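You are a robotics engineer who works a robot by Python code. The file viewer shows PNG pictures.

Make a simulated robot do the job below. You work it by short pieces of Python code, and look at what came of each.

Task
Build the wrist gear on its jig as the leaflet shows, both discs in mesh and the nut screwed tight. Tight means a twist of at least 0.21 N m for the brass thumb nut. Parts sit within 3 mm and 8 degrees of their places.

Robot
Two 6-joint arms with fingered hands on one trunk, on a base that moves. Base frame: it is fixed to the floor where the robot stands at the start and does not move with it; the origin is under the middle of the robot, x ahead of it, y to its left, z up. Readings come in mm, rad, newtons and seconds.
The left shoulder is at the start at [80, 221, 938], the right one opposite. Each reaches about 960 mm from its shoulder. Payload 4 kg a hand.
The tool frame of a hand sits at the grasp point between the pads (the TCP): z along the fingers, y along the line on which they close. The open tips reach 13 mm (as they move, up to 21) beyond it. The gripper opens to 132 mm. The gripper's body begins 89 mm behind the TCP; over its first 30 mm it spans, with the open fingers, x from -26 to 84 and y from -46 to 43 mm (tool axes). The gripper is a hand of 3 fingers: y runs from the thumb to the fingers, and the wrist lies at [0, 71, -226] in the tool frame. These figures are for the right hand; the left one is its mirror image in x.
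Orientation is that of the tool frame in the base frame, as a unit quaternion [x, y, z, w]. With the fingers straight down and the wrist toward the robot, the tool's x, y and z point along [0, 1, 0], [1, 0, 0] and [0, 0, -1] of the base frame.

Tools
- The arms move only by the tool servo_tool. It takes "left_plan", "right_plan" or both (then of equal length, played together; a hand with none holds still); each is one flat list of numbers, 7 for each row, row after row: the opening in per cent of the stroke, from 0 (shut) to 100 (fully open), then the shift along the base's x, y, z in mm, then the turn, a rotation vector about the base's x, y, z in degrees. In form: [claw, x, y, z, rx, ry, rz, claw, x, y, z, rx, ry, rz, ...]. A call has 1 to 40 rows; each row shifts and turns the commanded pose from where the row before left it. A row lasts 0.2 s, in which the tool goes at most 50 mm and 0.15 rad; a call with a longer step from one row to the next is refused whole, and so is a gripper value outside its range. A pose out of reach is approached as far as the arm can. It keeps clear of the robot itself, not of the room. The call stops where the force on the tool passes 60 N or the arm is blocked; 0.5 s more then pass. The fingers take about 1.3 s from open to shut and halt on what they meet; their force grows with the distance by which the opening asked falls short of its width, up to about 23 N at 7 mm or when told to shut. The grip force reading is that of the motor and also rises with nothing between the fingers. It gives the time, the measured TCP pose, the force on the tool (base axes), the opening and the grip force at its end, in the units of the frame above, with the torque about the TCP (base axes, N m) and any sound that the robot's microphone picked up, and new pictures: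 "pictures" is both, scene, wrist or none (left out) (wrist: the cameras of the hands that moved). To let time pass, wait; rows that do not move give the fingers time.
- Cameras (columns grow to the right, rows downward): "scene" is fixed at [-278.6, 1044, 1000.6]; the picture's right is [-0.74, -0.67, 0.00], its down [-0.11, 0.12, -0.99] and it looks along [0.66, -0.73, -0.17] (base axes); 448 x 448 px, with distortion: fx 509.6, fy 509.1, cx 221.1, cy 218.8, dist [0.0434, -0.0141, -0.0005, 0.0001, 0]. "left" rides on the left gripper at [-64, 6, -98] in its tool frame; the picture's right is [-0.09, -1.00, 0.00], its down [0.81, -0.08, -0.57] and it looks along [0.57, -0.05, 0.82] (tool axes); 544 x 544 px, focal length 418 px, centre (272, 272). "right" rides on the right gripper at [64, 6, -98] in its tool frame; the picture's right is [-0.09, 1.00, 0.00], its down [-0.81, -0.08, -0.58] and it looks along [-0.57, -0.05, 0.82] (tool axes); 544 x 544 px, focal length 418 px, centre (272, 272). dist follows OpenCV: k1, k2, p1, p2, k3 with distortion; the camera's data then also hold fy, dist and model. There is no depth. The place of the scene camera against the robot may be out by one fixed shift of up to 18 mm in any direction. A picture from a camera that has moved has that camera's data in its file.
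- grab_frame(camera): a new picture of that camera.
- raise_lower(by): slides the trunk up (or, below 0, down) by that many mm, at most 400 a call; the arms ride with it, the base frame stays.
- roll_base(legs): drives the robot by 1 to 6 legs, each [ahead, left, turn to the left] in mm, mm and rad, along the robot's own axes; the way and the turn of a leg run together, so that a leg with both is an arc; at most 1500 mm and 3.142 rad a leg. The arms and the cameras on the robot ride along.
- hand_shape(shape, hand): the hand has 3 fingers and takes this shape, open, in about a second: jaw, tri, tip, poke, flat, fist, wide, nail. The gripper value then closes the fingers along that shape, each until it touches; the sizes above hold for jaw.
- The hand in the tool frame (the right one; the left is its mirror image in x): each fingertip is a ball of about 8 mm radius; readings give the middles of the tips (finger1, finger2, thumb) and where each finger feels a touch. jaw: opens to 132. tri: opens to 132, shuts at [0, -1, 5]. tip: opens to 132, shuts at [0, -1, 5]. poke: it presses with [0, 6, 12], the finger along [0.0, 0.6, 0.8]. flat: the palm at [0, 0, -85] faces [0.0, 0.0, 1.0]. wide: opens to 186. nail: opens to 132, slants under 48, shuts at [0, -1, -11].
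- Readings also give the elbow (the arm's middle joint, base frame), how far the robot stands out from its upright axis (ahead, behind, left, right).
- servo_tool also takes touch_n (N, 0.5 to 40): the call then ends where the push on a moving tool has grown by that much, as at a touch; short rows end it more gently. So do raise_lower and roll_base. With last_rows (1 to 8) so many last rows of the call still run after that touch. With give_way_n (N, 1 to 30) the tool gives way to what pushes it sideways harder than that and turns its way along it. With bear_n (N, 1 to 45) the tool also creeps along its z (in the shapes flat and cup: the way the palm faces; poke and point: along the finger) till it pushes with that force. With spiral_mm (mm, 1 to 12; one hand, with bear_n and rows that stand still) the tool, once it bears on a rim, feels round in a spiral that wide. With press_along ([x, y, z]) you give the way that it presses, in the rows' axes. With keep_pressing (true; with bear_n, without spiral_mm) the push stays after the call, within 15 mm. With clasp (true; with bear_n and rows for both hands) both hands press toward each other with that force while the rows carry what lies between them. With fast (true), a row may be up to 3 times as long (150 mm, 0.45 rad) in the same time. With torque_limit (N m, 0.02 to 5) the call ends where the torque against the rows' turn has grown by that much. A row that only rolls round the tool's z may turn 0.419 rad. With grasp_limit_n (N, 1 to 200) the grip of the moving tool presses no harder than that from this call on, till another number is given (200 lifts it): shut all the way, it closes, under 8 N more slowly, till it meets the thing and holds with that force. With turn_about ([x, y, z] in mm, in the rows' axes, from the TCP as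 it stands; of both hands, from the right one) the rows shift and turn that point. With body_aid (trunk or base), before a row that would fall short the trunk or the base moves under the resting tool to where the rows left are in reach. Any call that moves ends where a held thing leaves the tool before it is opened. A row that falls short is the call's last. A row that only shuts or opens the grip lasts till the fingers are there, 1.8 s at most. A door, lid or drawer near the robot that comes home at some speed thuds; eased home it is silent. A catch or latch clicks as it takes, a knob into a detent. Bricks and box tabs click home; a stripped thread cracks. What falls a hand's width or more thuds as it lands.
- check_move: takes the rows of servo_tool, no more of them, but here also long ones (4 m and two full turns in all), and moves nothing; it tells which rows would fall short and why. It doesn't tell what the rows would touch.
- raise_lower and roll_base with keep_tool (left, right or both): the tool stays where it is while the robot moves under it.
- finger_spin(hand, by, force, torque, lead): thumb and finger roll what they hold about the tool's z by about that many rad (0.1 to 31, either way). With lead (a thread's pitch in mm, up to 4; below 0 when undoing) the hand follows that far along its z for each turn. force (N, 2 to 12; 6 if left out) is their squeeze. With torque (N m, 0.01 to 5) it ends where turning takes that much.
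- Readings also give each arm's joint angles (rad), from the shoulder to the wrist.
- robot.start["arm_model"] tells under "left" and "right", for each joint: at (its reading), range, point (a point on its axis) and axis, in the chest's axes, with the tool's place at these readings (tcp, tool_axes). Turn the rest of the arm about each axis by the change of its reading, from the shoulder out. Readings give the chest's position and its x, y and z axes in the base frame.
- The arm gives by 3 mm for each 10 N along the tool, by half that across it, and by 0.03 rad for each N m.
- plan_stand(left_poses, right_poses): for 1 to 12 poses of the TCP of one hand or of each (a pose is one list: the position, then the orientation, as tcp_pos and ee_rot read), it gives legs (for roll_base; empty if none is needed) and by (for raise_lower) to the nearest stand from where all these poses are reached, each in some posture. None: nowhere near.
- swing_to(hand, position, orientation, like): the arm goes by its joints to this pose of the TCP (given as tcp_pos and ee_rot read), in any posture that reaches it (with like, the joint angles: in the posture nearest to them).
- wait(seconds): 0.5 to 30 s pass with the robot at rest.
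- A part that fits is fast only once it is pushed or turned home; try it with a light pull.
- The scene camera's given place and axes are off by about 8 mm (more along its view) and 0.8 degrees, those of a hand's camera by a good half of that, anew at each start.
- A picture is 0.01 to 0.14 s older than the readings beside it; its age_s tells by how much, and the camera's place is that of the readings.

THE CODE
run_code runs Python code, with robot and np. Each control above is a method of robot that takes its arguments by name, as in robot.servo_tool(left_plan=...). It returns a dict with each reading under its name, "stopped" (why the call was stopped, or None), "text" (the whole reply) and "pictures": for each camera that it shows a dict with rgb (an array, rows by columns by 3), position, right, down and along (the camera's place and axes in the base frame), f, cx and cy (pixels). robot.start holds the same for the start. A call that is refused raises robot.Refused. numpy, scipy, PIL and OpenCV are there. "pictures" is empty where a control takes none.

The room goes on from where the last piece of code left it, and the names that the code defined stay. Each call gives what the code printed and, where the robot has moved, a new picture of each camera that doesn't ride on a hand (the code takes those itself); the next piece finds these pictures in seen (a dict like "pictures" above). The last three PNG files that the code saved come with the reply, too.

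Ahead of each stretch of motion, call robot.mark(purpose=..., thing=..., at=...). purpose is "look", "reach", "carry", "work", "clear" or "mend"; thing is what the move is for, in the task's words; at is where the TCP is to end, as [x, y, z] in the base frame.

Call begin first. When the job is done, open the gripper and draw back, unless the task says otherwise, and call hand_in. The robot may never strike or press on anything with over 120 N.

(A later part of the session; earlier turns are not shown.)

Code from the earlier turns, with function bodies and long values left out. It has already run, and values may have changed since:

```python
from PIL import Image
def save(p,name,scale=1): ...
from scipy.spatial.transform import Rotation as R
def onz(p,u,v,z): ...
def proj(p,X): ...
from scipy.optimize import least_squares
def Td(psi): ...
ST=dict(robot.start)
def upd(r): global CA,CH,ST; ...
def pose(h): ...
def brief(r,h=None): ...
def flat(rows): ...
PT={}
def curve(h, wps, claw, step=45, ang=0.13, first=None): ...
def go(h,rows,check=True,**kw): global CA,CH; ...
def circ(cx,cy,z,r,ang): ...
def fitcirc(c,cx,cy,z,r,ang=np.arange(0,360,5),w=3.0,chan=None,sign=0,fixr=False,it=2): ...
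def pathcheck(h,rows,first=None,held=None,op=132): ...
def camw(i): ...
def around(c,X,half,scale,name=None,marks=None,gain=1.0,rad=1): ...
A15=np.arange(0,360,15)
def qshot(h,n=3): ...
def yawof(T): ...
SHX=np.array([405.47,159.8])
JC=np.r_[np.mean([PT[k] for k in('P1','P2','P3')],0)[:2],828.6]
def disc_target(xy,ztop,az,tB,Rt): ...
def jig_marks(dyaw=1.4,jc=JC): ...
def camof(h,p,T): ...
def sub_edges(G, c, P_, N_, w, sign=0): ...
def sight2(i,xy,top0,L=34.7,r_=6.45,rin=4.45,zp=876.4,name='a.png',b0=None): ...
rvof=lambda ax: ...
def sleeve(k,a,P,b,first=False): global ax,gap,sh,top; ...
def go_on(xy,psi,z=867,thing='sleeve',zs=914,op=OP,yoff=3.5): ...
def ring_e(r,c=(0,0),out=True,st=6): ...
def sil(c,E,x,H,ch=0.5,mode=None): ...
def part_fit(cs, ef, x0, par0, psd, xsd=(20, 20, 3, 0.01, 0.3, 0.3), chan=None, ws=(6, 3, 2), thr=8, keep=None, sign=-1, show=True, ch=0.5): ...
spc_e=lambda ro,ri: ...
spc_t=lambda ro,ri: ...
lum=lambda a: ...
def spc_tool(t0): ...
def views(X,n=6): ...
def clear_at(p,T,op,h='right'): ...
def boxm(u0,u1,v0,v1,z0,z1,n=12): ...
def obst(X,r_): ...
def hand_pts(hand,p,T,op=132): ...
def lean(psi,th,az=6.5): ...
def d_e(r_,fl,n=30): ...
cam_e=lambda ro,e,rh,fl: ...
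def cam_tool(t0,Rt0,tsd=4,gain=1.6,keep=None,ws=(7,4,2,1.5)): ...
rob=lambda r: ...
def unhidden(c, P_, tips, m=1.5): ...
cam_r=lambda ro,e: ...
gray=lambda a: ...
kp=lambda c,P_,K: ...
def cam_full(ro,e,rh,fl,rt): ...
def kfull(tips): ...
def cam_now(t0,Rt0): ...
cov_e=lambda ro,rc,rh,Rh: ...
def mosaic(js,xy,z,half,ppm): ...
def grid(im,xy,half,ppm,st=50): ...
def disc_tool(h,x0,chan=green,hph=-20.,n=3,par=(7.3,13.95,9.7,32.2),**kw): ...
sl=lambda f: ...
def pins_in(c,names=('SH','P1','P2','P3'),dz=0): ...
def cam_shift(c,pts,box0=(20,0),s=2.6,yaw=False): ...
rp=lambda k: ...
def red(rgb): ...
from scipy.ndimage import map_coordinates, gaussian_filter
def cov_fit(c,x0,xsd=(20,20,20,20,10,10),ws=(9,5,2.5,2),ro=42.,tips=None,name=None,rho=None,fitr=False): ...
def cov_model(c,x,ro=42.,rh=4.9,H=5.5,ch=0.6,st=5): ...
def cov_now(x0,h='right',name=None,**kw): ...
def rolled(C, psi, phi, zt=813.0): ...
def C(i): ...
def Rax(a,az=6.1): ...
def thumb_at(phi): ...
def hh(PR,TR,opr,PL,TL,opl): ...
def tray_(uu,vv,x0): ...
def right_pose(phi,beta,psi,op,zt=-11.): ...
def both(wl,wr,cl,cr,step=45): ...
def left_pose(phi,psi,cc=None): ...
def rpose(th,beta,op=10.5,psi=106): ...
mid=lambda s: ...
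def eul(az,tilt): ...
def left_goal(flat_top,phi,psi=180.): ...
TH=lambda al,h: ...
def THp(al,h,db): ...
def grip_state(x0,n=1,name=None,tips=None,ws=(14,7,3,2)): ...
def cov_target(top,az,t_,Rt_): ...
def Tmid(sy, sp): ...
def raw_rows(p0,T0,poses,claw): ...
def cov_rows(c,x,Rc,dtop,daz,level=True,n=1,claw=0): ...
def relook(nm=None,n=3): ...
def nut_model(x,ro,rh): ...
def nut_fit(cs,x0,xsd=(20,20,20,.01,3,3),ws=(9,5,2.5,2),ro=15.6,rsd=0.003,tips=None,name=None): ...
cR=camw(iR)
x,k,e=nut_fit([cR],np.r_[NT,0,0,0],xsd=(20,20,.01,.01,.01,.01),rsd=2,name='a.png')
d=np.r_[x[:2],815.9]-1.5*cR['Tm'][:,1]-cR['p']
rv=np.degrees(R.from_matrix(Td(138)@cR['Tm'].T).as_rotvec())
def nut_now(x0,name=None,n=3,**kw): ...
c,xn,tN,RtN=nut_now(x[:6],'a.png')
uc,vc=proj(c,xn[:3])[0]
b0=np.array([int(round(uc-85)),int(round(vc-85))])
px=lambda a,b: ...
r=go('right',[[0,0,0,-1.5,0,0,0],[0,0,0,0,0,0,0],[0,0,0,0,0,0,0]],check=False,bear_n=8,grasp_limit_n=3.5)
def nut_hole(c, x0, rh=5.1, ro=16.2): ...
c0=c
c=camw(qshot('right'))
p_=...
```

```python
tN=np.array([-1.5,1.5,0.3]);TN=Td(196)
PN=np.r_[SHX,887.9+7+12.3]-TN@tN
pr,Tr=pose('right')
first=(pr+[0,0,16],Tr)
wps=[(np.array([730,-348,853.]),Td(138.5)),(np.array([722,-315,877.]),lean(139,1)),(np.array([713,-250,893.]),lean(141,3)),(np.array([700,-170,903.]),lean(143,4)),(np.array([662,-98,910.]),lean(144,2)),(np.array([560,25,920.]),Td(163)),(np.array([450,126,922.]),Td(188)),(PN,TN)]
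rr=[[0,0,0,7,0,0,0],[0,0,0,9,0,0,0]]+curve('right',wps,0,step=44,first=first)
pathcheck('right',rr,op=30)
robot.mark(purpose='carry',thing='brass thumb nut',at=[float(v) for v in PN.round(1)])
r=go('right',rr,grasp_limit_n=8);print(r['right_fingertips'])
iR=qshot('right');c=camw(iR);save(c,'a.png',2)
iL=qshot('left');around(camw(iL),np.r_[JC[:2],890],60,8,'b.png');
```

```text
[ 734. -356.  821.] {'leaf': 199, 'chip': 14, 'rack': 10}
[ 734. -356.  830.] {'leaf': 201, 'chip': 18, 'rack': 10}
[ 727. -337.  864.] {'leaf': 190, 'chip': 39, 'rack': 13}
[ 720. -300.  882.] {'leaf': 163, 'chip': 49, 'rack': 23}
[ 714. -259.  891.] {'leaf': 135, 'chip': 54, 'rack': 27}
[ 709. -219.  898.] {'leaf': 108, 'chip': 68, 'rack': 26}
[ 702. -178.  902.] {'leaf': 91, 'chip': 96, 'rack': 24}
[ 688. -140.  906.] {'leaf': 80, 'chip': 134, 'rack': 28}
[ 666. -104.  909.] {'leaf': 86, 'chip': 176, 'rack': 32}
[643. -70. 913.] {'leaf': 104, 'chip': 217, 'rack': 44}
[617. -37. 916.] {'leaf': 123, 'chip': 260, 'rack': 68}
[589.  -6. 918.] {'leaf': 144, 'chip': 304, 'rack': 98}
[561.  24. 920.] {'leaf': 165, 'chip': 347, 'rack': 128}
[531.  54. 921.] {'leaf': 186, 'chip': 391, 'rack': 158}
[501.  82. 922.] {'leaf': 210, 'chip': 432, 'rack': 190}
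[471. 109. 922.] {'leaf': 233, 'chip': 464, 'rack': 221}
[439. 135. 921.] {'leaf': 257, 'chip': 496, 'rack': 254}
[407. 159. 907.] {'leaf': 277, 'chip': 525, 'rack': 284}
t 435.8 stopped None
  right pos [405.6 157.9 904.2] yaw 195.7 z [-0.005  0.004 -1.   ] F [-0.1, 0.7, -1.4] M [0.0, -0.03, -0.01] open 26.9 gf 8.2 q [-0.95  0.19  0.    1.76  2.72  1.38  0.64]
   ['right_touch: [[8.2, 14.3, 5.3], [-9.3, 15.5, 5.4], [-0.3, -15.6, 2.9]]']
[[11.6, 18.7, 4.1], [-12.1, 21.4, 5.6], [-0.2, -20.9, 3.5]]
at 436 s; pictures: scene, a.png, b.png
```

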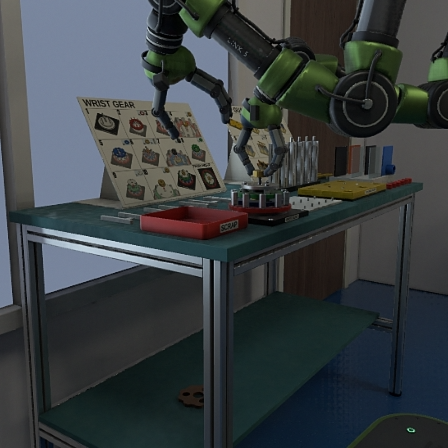

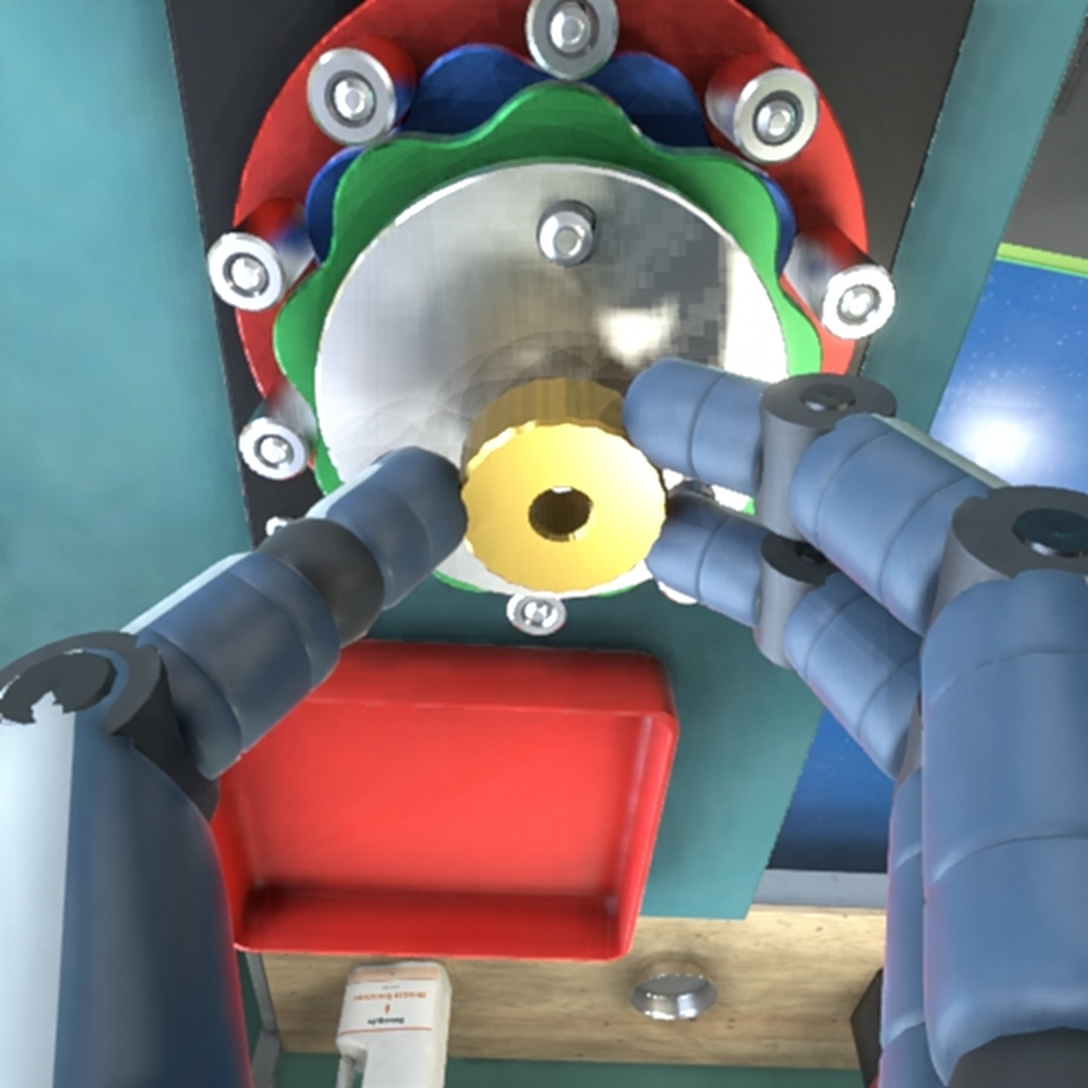

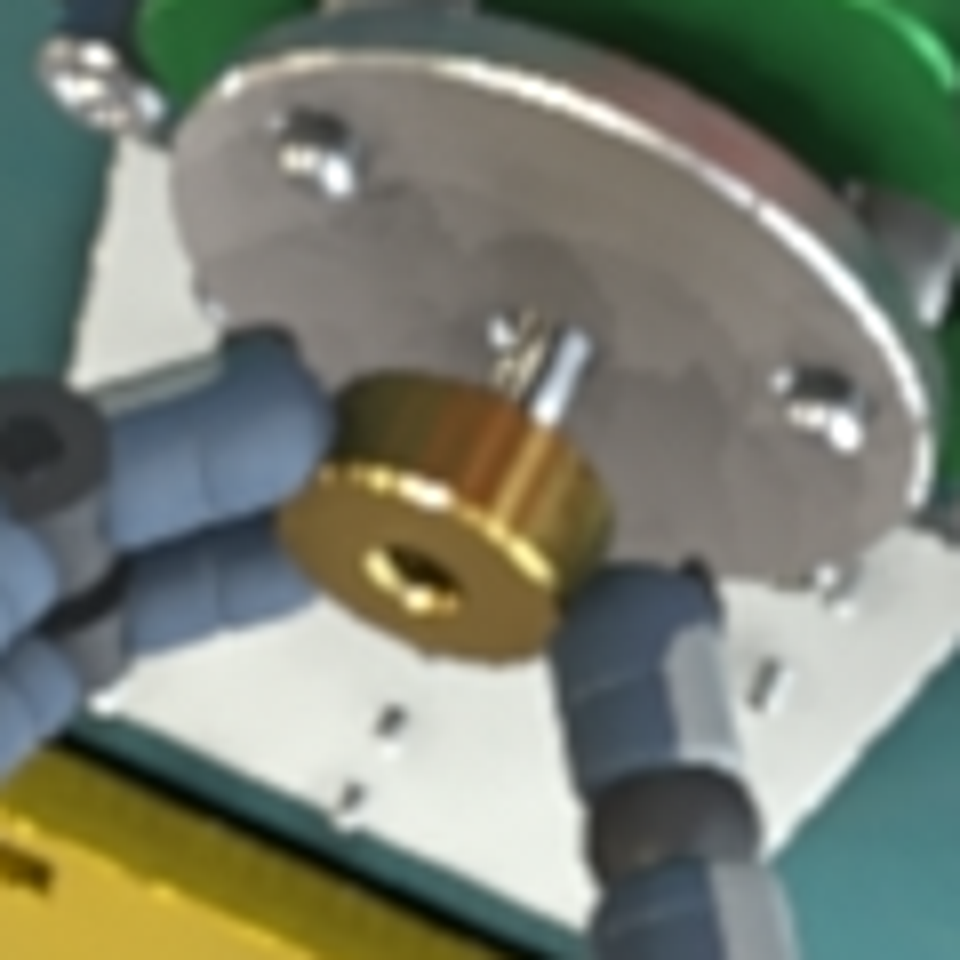

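```python
cR=camw(iR);cL=camw(iL)
for k_ in range(10): print(k_,(proj(cR,rp(k_))[0]*2).round(),end=' ')
print(proj(cR,PT['P3'])*2)
p_=nut_hole(cR,np.r_[cR['p']+cR['Tm']@[-1.5,1.1,1.0],0,0,0]);print(p_[:3].round(2),tray_(*proj(cR,p_[:3])[0],-1.5))
def nut_marks(X,nrm=(0,0,1)):
    v=np.cross([0,0,1.],np.array(nrm)/np.linalg.norm(nrm));Rm=R.from_rotvec(v).as_matrix();a=np.radians(np.arange(0,360,10))
    ring=lambda r_,z:np.stack([r_*np.cos(a),r_*np.sin(a),0*a+z],1)
    return np.concatenate([ring(5.1,0)[::2],ring(16.2,-0.7),ring(16.2,-11.6)])@Rm.T+X
around(cR,p_[:3]-[0,0,4],70,7.5,'a.png',marks=proj(cR,nut_marks(p_[:3])))
around(cL,p_[:3]-[0,0,6],35,15,'b.png',marks=proj(cL,np.r_[nut_marks(p_[:3]),circ(*SHX,872,42,A15),PT['P1'][None],PT['P2'][None]]),gain=1.3,rad=2);
```

```text
0 [810. 475.] 1 [689. 582.] 2 [536. 614.] 3 [386. 571.] 4 [273. 454.] 5 [245. 278.] 6 [350. 102.] 7 [568.  33.] 8 [773. 124.] 9 [855. 305.] [[566.38775189 240.39406812]]
[403.63 160.22 902.84] [-1.5  1.5 -0. ]
at 436 s; pictures: a.png, b.png
```

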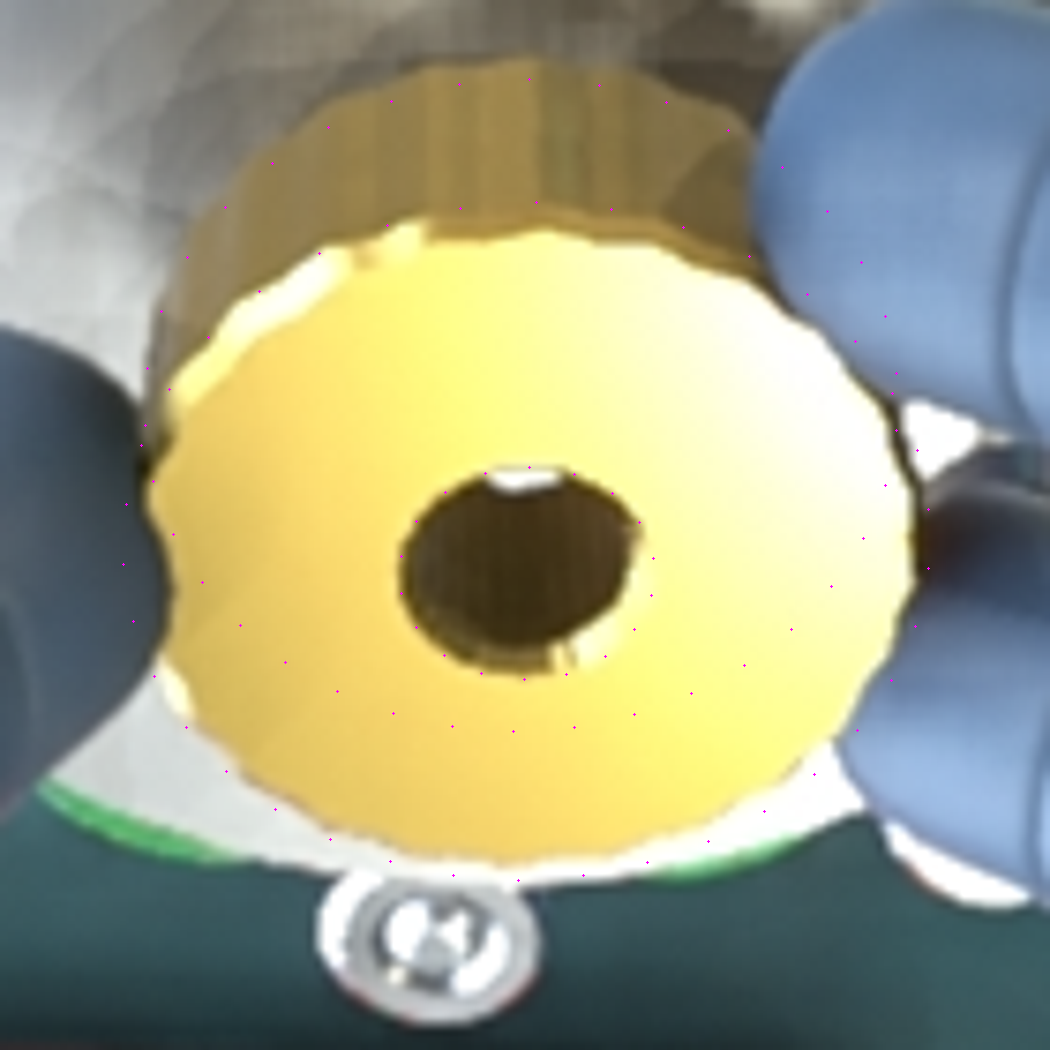

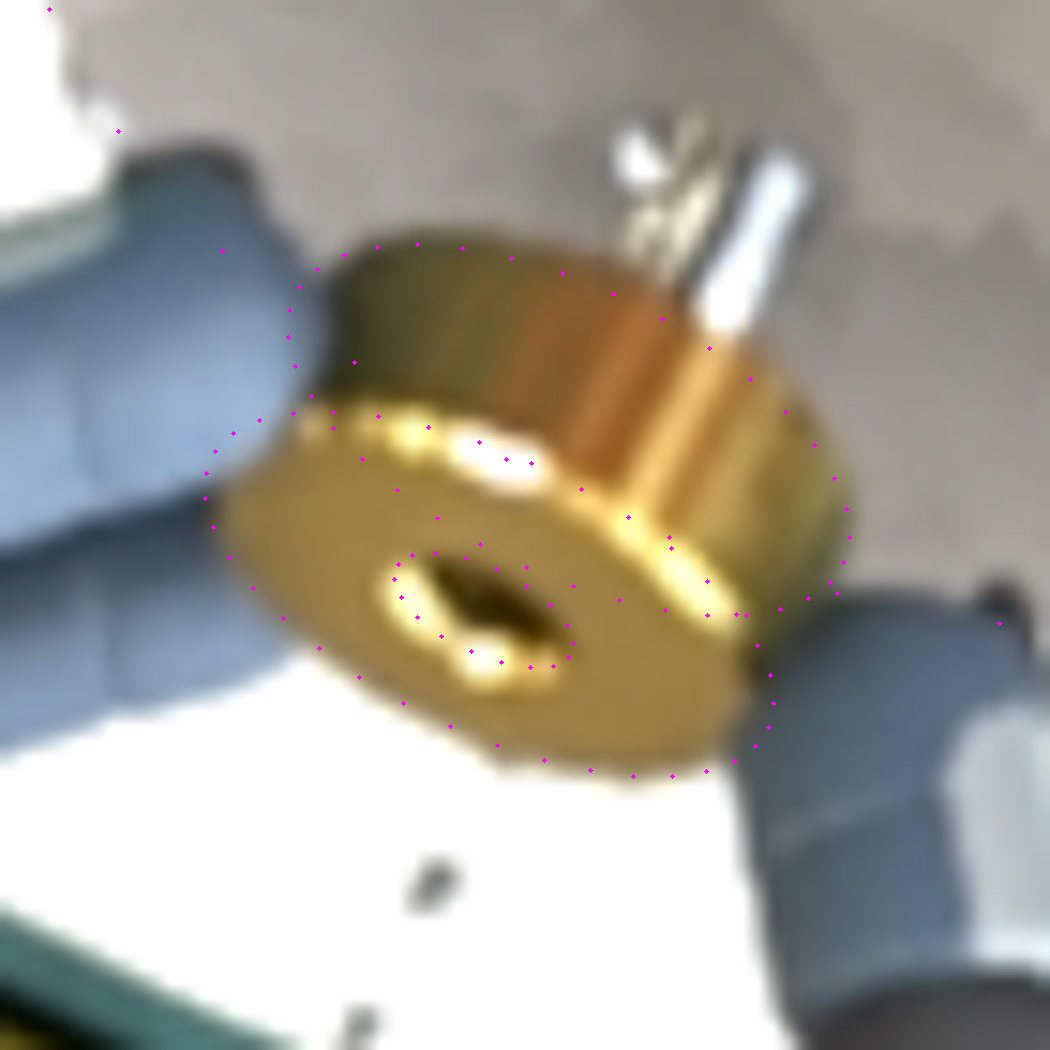

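```python
shR=cam_shift(cR,[(rp(5),(246,271)),(rp(6),(353,97)),(rp(7),(570,28)),(rp(8),(776,118)),(rp(9),(856,300)),(rp(4),(273,452)),(rp(2),(536,612)),(PT['P3'],(566,237))],box0=(0,0),s=2)
u0,v0=proj(cL,np.r_[JC[:2],890])[0];bL=np.array([int(round(u0-60)),int(round(v0-60))])
def rimfit_lum(c,z):
    return fitcirc(c,*SHX,z,42,ang=np.arange(0,360,4),w=3,it=3)
# left picture: shift from the rollers' pin heads
big=around(cL,np.r_[JC[:2],865],100,5,'b.png',marks=proj(cL,np.array([rp(k_) for k_ in range(10)]+[PT['P1'],PT['P2']])),rad=2)
u1,v1=proj(cL,p_[:3]-[0,0,6])[0];b1=np.array([int(round(u1-35)),int(round(v1-35))])
uvL=b1+np.array([476,612])/15
u2,v2=proj(cR,p_[:3]-[0,0,4])[0];b2=np.array([int(round(u2-70)),int(round(v2-70))]);uvR=b2+np.array([526,571])/7.5
f_=lambda X:np.r_[proj(cR,X+shR)[0]-uvR,(proj(cL,X)[0]-uvL)*2]
sol=least_squares(f_,p_[:3]);print(sol.x.round(2),sol.fun.round(2),'in tool',(cR['Tm'].T@(sol.x+shR-cR['p'])).round(2))
for xx in (-1.5,-1,-0.5,0):
    t_=tray_(*uvR,xx);print(t_,(cR['p']+cR['Tm']@t_-shR-np.r_[SHX,887.9]).round(2))
```

```text
jig appears shifted by [-0.07 -0.74 -0.18] res 1.31
[403.61 160.58 903.22] [0.7  0.05 0.86 0.34] in tool [-1.81  1.61  0.81]
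[-1.5  1.4  0.4] [-1.58  0.53 15.73]
[-1.   1.5 -0.4] [-1.54  0.02 16.53]
[-0.5  1.5 -1.2] [-1.4  -0.46 17.32]
[ 0.   1.5 -1.9] [-1.26 -0.94 18.02]
at 436 s; pictures: b.png
```

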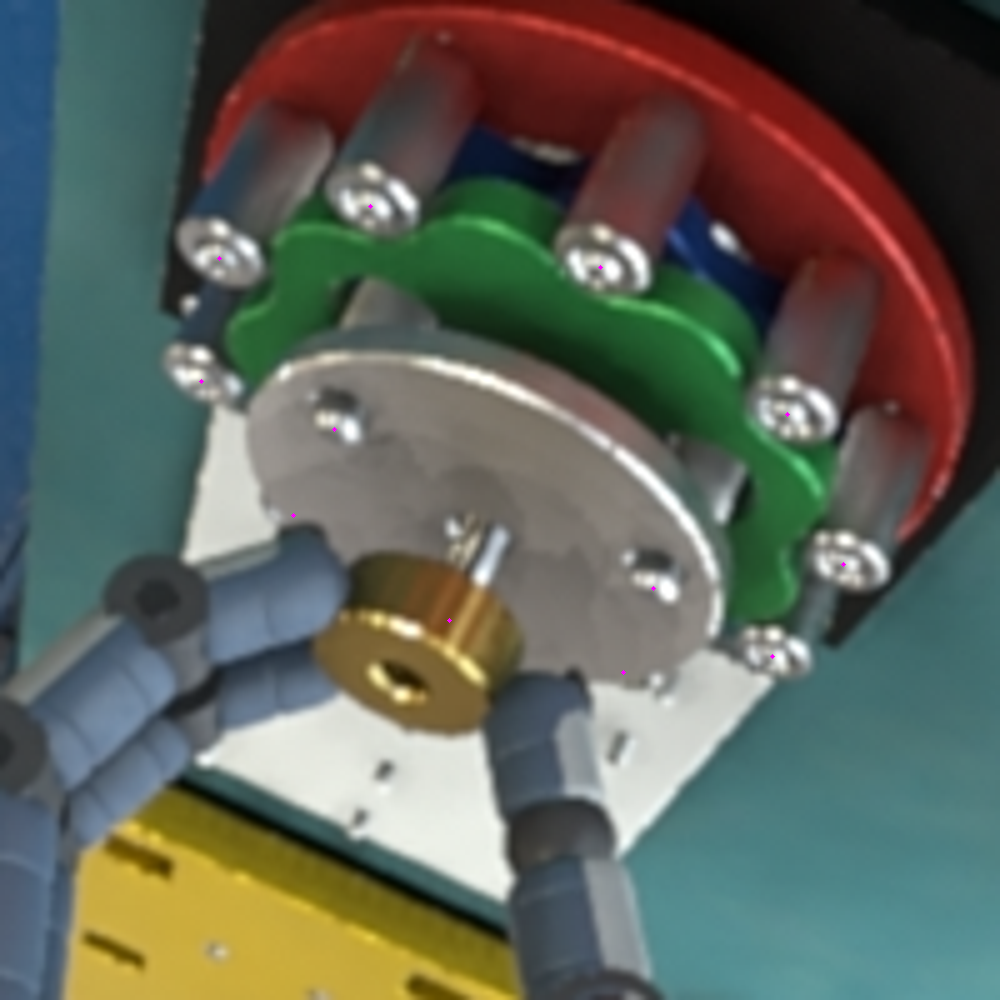

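```python
robot.mark(purpose='carry',thing='brass thumb nut',at=[407.3,157.5,899])
rv=np.degrees(R.from_matrix(Td(196)@cR['Tm'].T).as_rotvec());print(rv.round(2))
rows=[[0,1.7,-0.6,0,*rv]]+[[0,0,0,-1.2,0,0,0]]*3+[[0,0,0,-1.6,0,0,0]]*5
r=go('right',rows,touch_n=3.5);print([l for l in r['text'].split('\n') if 'stop' in l or 'heard' in l])
def nut_two(X0,name='b.png'):
    jR=qshot('right');jL=qshot('left');cR=camw(jR);cL=camw(jL)
    a=around(cR,X0-[0,0,4],70,3.7);b=around(cL,np.r_[SHX,888],35,7.4,gain=1.2)
    hh_=min(len(a),len(b));Image.fromarray(np.hstack([a[:hh_],b[:hh_]])).resize((1400,700),Image.BICUBIC).save(name);return cR,cL
p,T=pose('right');cR,cL=nut_two(p+T@tN)
p_=nut_hole(cR,np.r_[cR['p']+cR['Tm']@[-1.5,1.5,0.3],0,0,0]);print(p_[:3].round(2),proj(cR,p_[:3])[0].round(2),uvR)
```

```text
[-0.17 -0.22  0.33]
t 438.0 stopped None
  right pos [407.2 157.8 893.5] yaw 196.1 z [ 0.001 -0.006 -1.   ] F [-1.6, -1.3, -1.0] M [-0.02, 0.05, -0.03] open 25.7 gf 7.3 q [-0.95  0.19  0.    1.73  2.72  1.35  0.64]
   ['right_touch: [[7.7, 14.1, 4.8], [-8.5, 15.2, 5.5], [0.5, -15.2, 3.7]]']
[]
[405.27 158.92 892.87] [280.92 256.49] [281.13333333 257.13333333]
at 438 s; pictures: scene, b.png
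```

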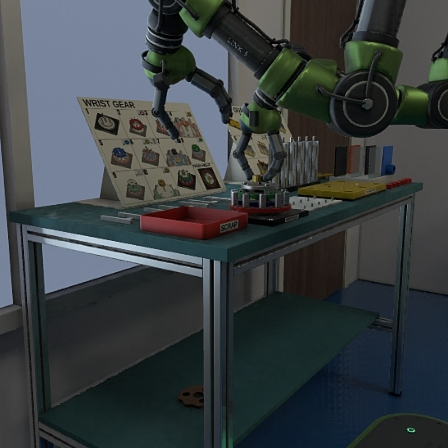

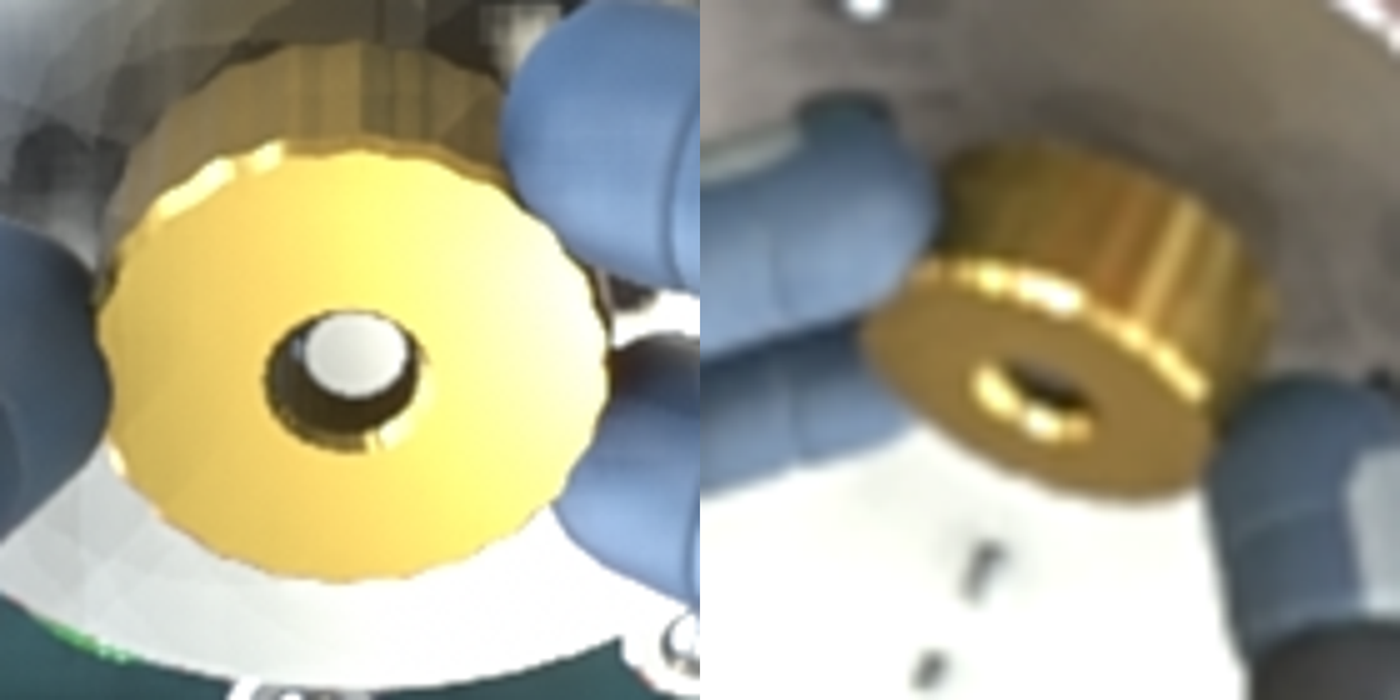

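```python
r=go('right',[[0,0.2,0,-1.0,0,0,0]]+[[0,0,0,-1.0,0,0,0]]*4,touch_n=3.5);print([l for l in r['text'].split('\n') if 'stop' in l or 'heard' in l or 'allow' in l])
p,T=pose('right');cR,cL=nut_two(p+T@tN)
p_=nut_hole(cR,np.r_[cR['p']+cR['Tm']@[-1.5,1.5,0.3],0,0,0]);print(p_[:3].round(2),proj(cR,p_[:3])[0].round(2),uvR)
```

```text
t 439.5 stopped stopped in row 5 (right hand): the force on the tool changed by as much as was asked; the commanded pose now lies on the row's line, as far along as the tool got
  right pos [407.4 158.6 892.9] yaw 196.1 z [ 0.001 -0.006 -1.   ] F [-0.8, -0.7, 1.2] M [-0.01, 0.0, 0.0] open 25.5 gf 7.7 q [-0.95  0.19  0.    1.73  2.72  1.35  0.64]
   ['right_touch: [[8.1, 14.1, 4.3], [-9.3, 16.2, 5.2], [-0.3, -14.0, 3.6]]', "stopped in row 5 (right hand): the force on the tool changed by as much as was asked; the commanded pose now lies on the row's line, as far along as the tool got"]
["right joints allow a turn about the tool's z of: [1.222, -0.175]", "stopped in row 5 (right hand): the force on the tool changed by as much as was asked; the commanded pose now lies on the row's line, as far along as the tool got"]
[405.2  159.52 892.29] [282.82 256.69] [281.13333333 257.13333333]
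at 439 s; pictures: scene, b.png
```

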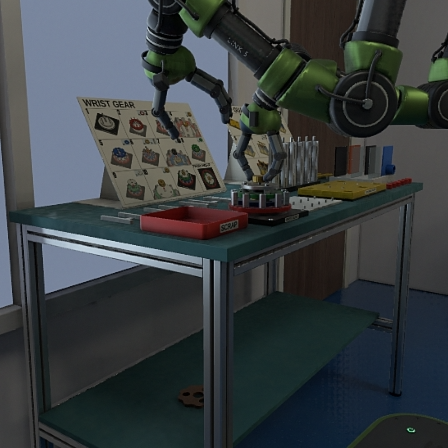

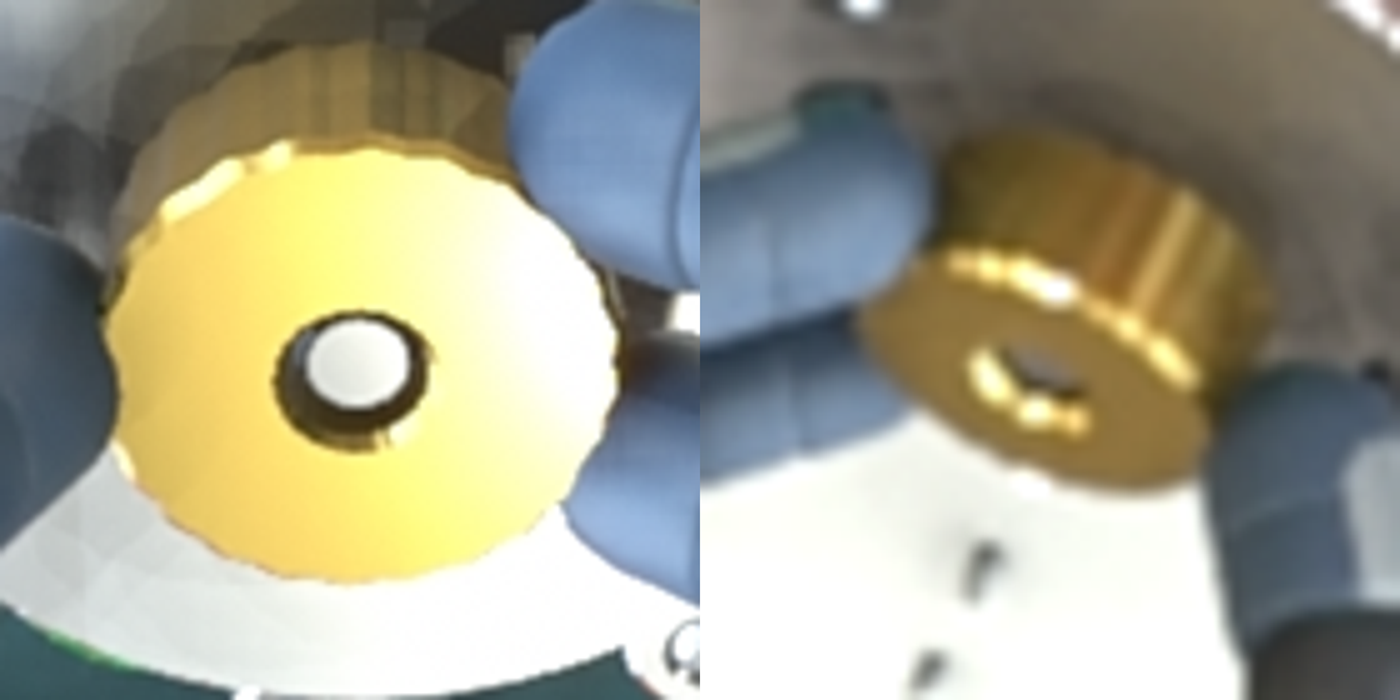

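```python
LN=[cL];RN=[cR]
robot.mark(purpose='work',thing='brass thumb nut',at=[407,158.6,892])
r=upd(robot.finger_spin(hand='right',by=6.3,force=6,torque=0.12,lead=1.0));brief(r,'right')
print([l for l in r['text'].split('\n') if not l.startswith(('left','trunk','chest','robot x','stands'))])
p,T=pose('right');cR,cL=nut_two(np.r_[SHX,891]);LN.append(cL);RN.append(cR)
```

```text
t 498.9 stopped None
  right pos [405.8 158.6 889.1] yaw 147.0 z [-0.006 -0.001 -1.   ] F [0.5, 0.4, 0.6] M [0.04, -0.02, 0.02] open 35.8 gf 0.0 q [-1.    0.32  0.    1.53  2.42  1.79  1.4 ]
['time: 498.9', 'right_tcp_pos: [405.8, 158.6, 889.1]', 'right_ee_rot: [-0.477, 0.879, 0.001, -0.003]', 'right_contact_force: [0.5, 0.4, 0.6]', 'right_mean force: [0.09, -0.22, -0.02]', 'right_ft_torque: [0.04, -0.02, 0.02]', 'right_opening: 35.8', 'right_grasp_force: 0.0', 'right_shape: tip', 'right_fingertips: [[11.8, 26.1, 4.7], [-12.5, 26.1, 5.2], [-0.2, -26.8, 3.5]]', 'right_joint angles: [-1.005, 0.321, 0.0, 1.532, 2.424, 1.794, 1.395]', 'right_elbow: [163.8, -91.4, 1057.4]', 'fingers rolled: 5.061', 'strokes: 9']
at 499 s; pictures: scene, b.png
```

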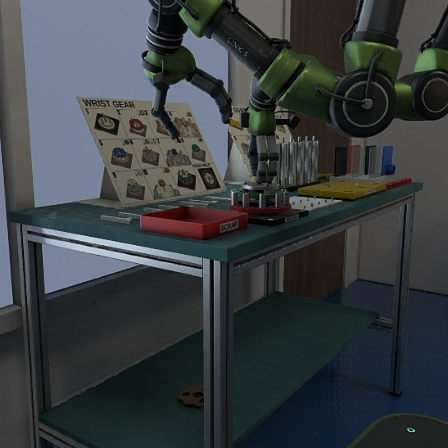

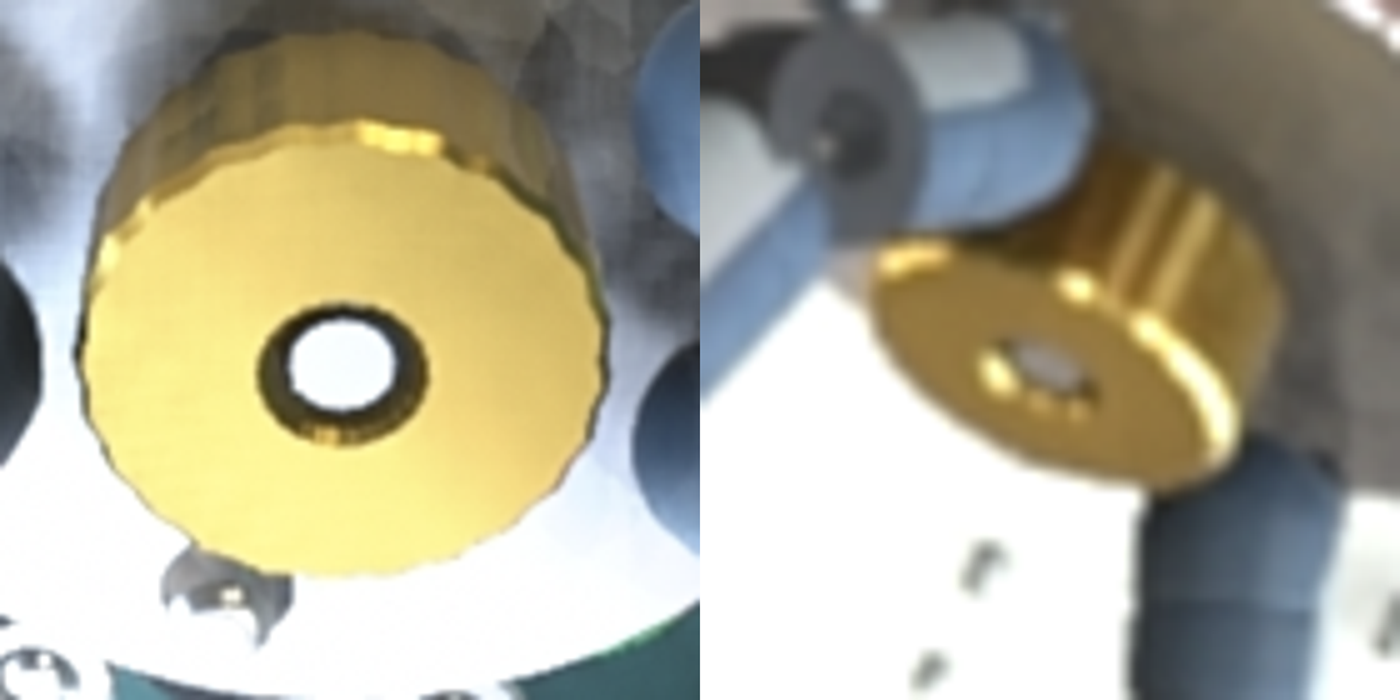

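```python
def nut_height(c,z0,name=None):
    # nut's top from its rim and hole, shaft tip from its flat end; both on one upright axis
    G=c['rgb'].astype(np.float32);Y=gaussian_filter(G[...,0]-G[...,2],0.6);Lm=gaussian_filter(G[...,2],0.6)
    b=np.radians(np.arange(0,360,6));vv=np.stack([np.cos(b),np.sin(b),0*b],1)
    def edges(I,P,N,w,thr):
        uv=proj(c,P);n=proj(c,P+N*0.3)-uv;n/=np.linalg.norm(n,axis=1)[:,None];s=np.arange(-w,w+.01,0.2);Q=uv[:,None]+s[None,:,None]*n[:,None]
        val=lambda Q:map_coordinates(I,[Q[...,1]-.5,Q[...,0]-.5],order=1,mode='nearest')
        g=val(Q-0.7*n[:,None])-val(Q+0.7*n[:,None]);j=g.argmax(1);return uv+s[j][:,None]*n,n,(g.max(1)>thr)&(j>0)&(j<len(s)-1)
    xy=np.array(SHX,float)
    for w in (7,4,2):
        ob,n,ok=edges(Lm,np.r_[xy,887.95]+vv*3.05,vv,w,12)
        xy=least_squares(lambda z:((proj(c,np.r_[z,887.95]+vv*3.05)-ob)*n).sum(1)[ok],xy,loss='soft_l1',f_scale=0.3).x
    z=z0
    for w in (6,3,2):
        ob,n,ok2=edges(Y,np.r_[xy,z]+vv*5.1,-vv,w,12)
        z=least_squares(lambda q:((proj(c,np.r_[xy,q[0]]+vv*5.1)-ob)*n).sum(1)[ok2],[z],loss='soft_l1',f_scale=0.3).x[0]
    if name: around(c,np.r_[xy,z-3],70,7,name,marks=proj(c,np.r_[np.r_[xy,887.95]+vv[::3]*3.05,np.r_[xy,z]+vv[::2]*5.1,np.r_[xy,z-0.7]+vv*16]))
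    t=c['Tm'].T@(np.r_[xy,z]-c['p']);print('shaft',xy.round(2),ok.sum(),'nut top %.2f'%z,ok2.sum(),'in tool',t.round(2));return xy,z,t
for cc_ in RN: xy,zn,tn=nut_height(cc_,891,'a.png')
for psi in (128,132,200,204):
    rows=raw_rows(*pose('right'),[(np.r_[SHX,893]-1.5*Td(psi)[:,1],Td(psi))],27);print(psi,robot.check_move(right_plan=flat(rows))['text'][:110].replace('\n',' | '))
```

```text
shaft [404.86 160.88] 60 nut top 890.23 47 in tool [-2.74  1.88  2.35]
shaft [406.21 159.93] 60 nut top 889.23 53 in tool [-1.4   0.35  0.8 ]
128 every row is in reach | right fingertips at the last pose, as now bent (base frame): [[380.0, 171.0, 889.0], [39
132 every row is in reach | right fingertips at the last pose, as now bent (base frame): [[379.0, 170.0, 889.0], [39
200 every row is in reach | right fingertips at the last pose, as now bent (base frame): [[386.0, 140.0, 889.0], [37
204 every row is in reach | right fingertips at the last pose, as now bent (base frame): [[387.0, 139.0, 889.0], [37
at 499 s; pictures: scene, a.png
```

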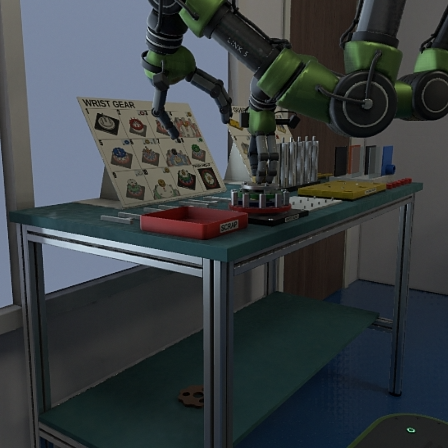

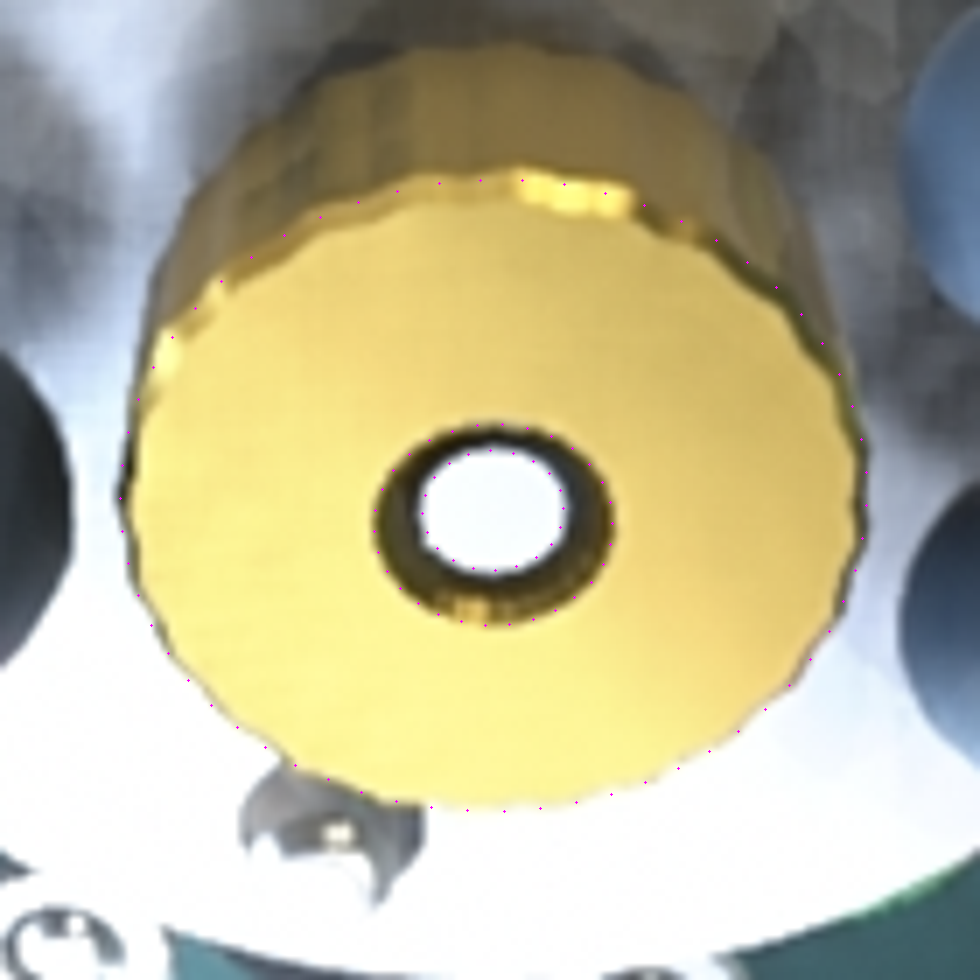

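```python
HI,LO=200.,132.
TAX=np.array([-0.4,1.4,0.])
def strokes(n,c,t,dz=0.,end_open=True,nt=6):
    psi=yawof(c['Tm']);d=c['Tm']@(np.r_[t[:2],0]-TAX);d[2]=dz
    v=np.degrees(np.cross(c['Tm'][:,2],[0,0,-1.]));rows=[]
    for k in range(n):
        a=HI-psi
        if a>3:
            m=max(1,int(np.ceil(a/17.5)));w=np.array([0.2,0.3,0.3,0.2]) if m==4 else np.ones(m)/m
            for j in range(m): rows.append([27,*((d if k==0 and j==0 else np.zeros(3))),*((v if k==0 and j==0 else np.zeros(3))+[0,0,a*w[j]])])
            psi=HI
        rows.append([0,0,0,0,0,0,0])
        w=np.r_[0.7,np.ones(nt-2),0.7];w/=w.sum()
        rows+=[[0,0,0,0,0,0,-(psi-LO)*x_] for x_ in w];psi=LO
        rows.append([27,0,0,0,0,0,0])
    return rows,[float(x_) for x_ in c['Tm']@TAX]
cR=RN[-1];xy,zn,tn=nut_height(cR,889.2)
rows,ab=strokes(3,cR,tn,dz=0.6);print(len(rows))
robot.mark(purpose='work',thing='brass thumb nut',at=[406.5,159,890])
r=upd(robot.servo_tool(right_plan=flat(rows),fast=True,turn_about=ab,grasp_limit_n=8));brief(r,'right');print([l for l in r['text'].split('\n') if 'stop' in l or 'heard' in l or 'short' in l])
cR,cL=nut_two(np.r_[SHX,889]);LN.append(cL);RN.append(cR);xy,zn,tn=nut_height(cR,zn-0.7,'a.png')
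```

```text
shaft [406.21 159.93] 60 nut top 889.23 53 in tool [-1.4   0.35  0.8 ]
36
t 509.2 stopped None
  right pos [406.6 158.8 891.6] yaw 132.1 z [ 0.003 -0.003 -1.   ] F [0.4, 0.1, -0.7] M [-0.02, 0.03, -0.01] open 33.8 gf 0.0 q [-1.    0.37  0.    1.46  2.41  1.94  1.6 ]
[]
shaft [406.21 160.33] 60 nut top 888.50 47 in tool [-0.57  1.3   2.92]
at 509 s; pictures: scene, b.png, a.png
```

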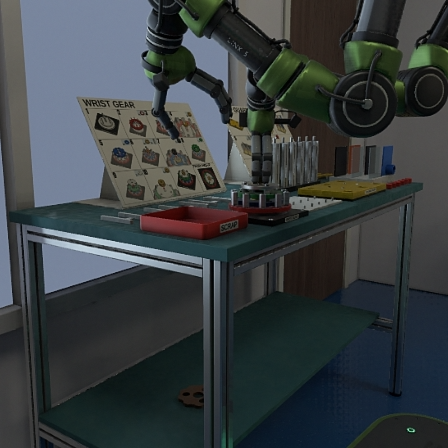

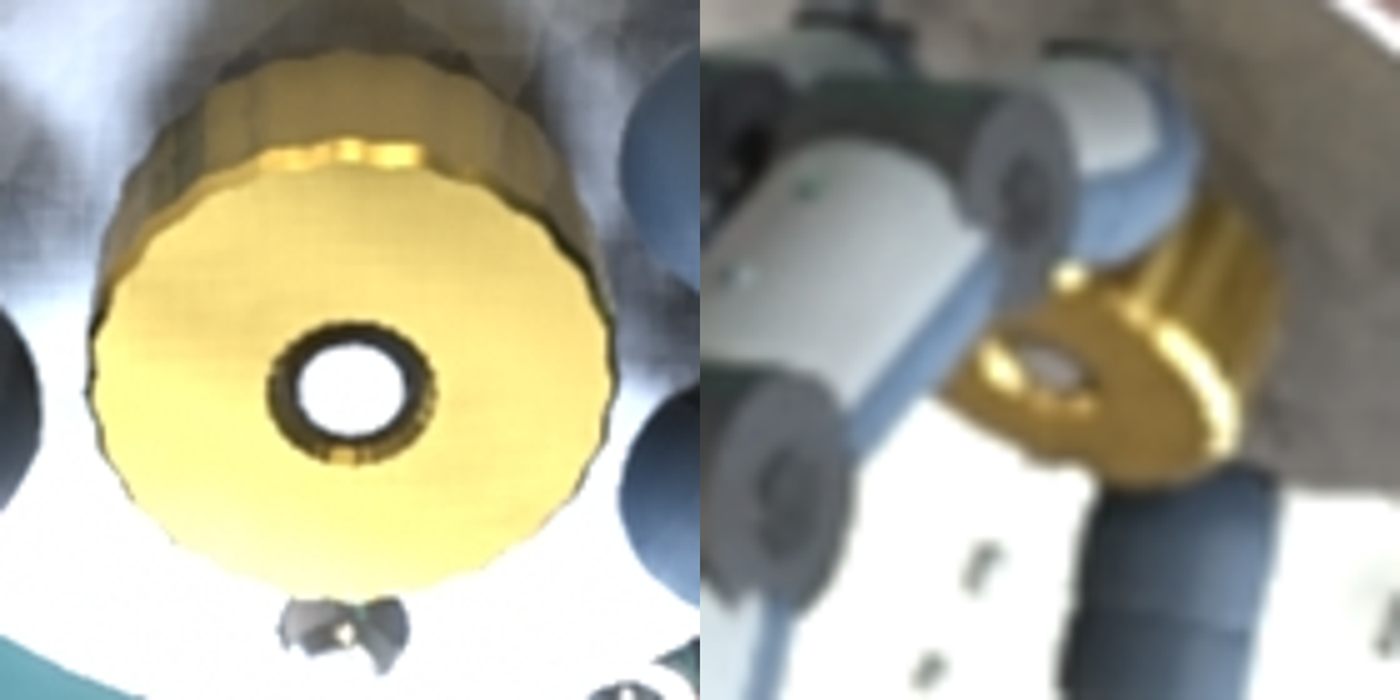

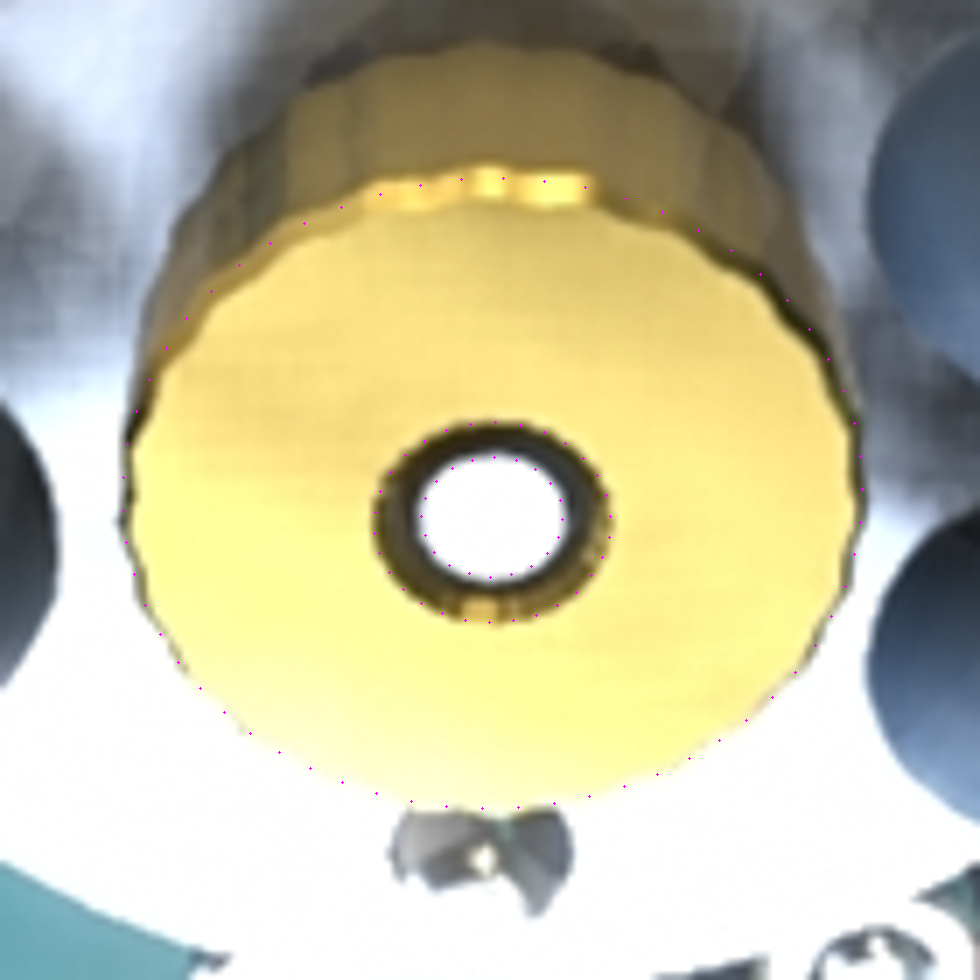

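```python
def run3(dz,n=3,**kw):
    global cR,cL,xy,zn,tn
    rows,ab=strokes(n,cR,np.r_[TAX[:2]+0.6*(tn[:2]-TAX[:2]),0],dz=dz)
    r=upd(robot.servo_tool(right_plan=flat(rows),fast=True,turn_about=ab,grasp_limit_n=8,**kw));brief(r,'right');print([l for l in r['text'].split('\n') if 'stop' in l or 'heard' in l or 'short' in l])
    cR,cL=nut_two(np.r_[SHX,zn]);LN.append(cL);RN.append(cR);z_=zn;xy,zn,tn=nut_height(cR,zn-0.24*n,'a.png');return r,z_-zn
r,d=run3(-0.7)
if r['stopped'] is None and d>0.5: r,d=run3(-0.7)
```

```text
t 520.3 stopped None
  right pos [406.7 159.2 891.9] yaw 132.1 z [-0.001  0.002 -1.   ] F [-0.9, 0.0, 0.0] M [-0.01, 0.02, -0.01] open 34.3 gf 0.1 q [-1.    0.37  0.    1.46  2.42  1.94  1.6 ]
[]
shaft [406.39 159.95] 60 nut top 887.80 50 in tool [-0.4   1.58  2.8 ]
t 530.8 stopped None
  right pos [406.1 159.2 889.6] yaw 132.5 z [ 0.006 -0.004 -1.   ] F [0.3, 0.6, 0.4] M [-0.01, 0.02, 0.02] open 33.4 gf 0.0 q [-1.    0.37  0.    1.46  2.41  1.93  1.6 ]
[]
shaft [406.6  160.14] 60 nut top 887.02 50 in tool [-0.88  1.15  2.42]
at 531 s; pictures: scene, b.png, a.png
```

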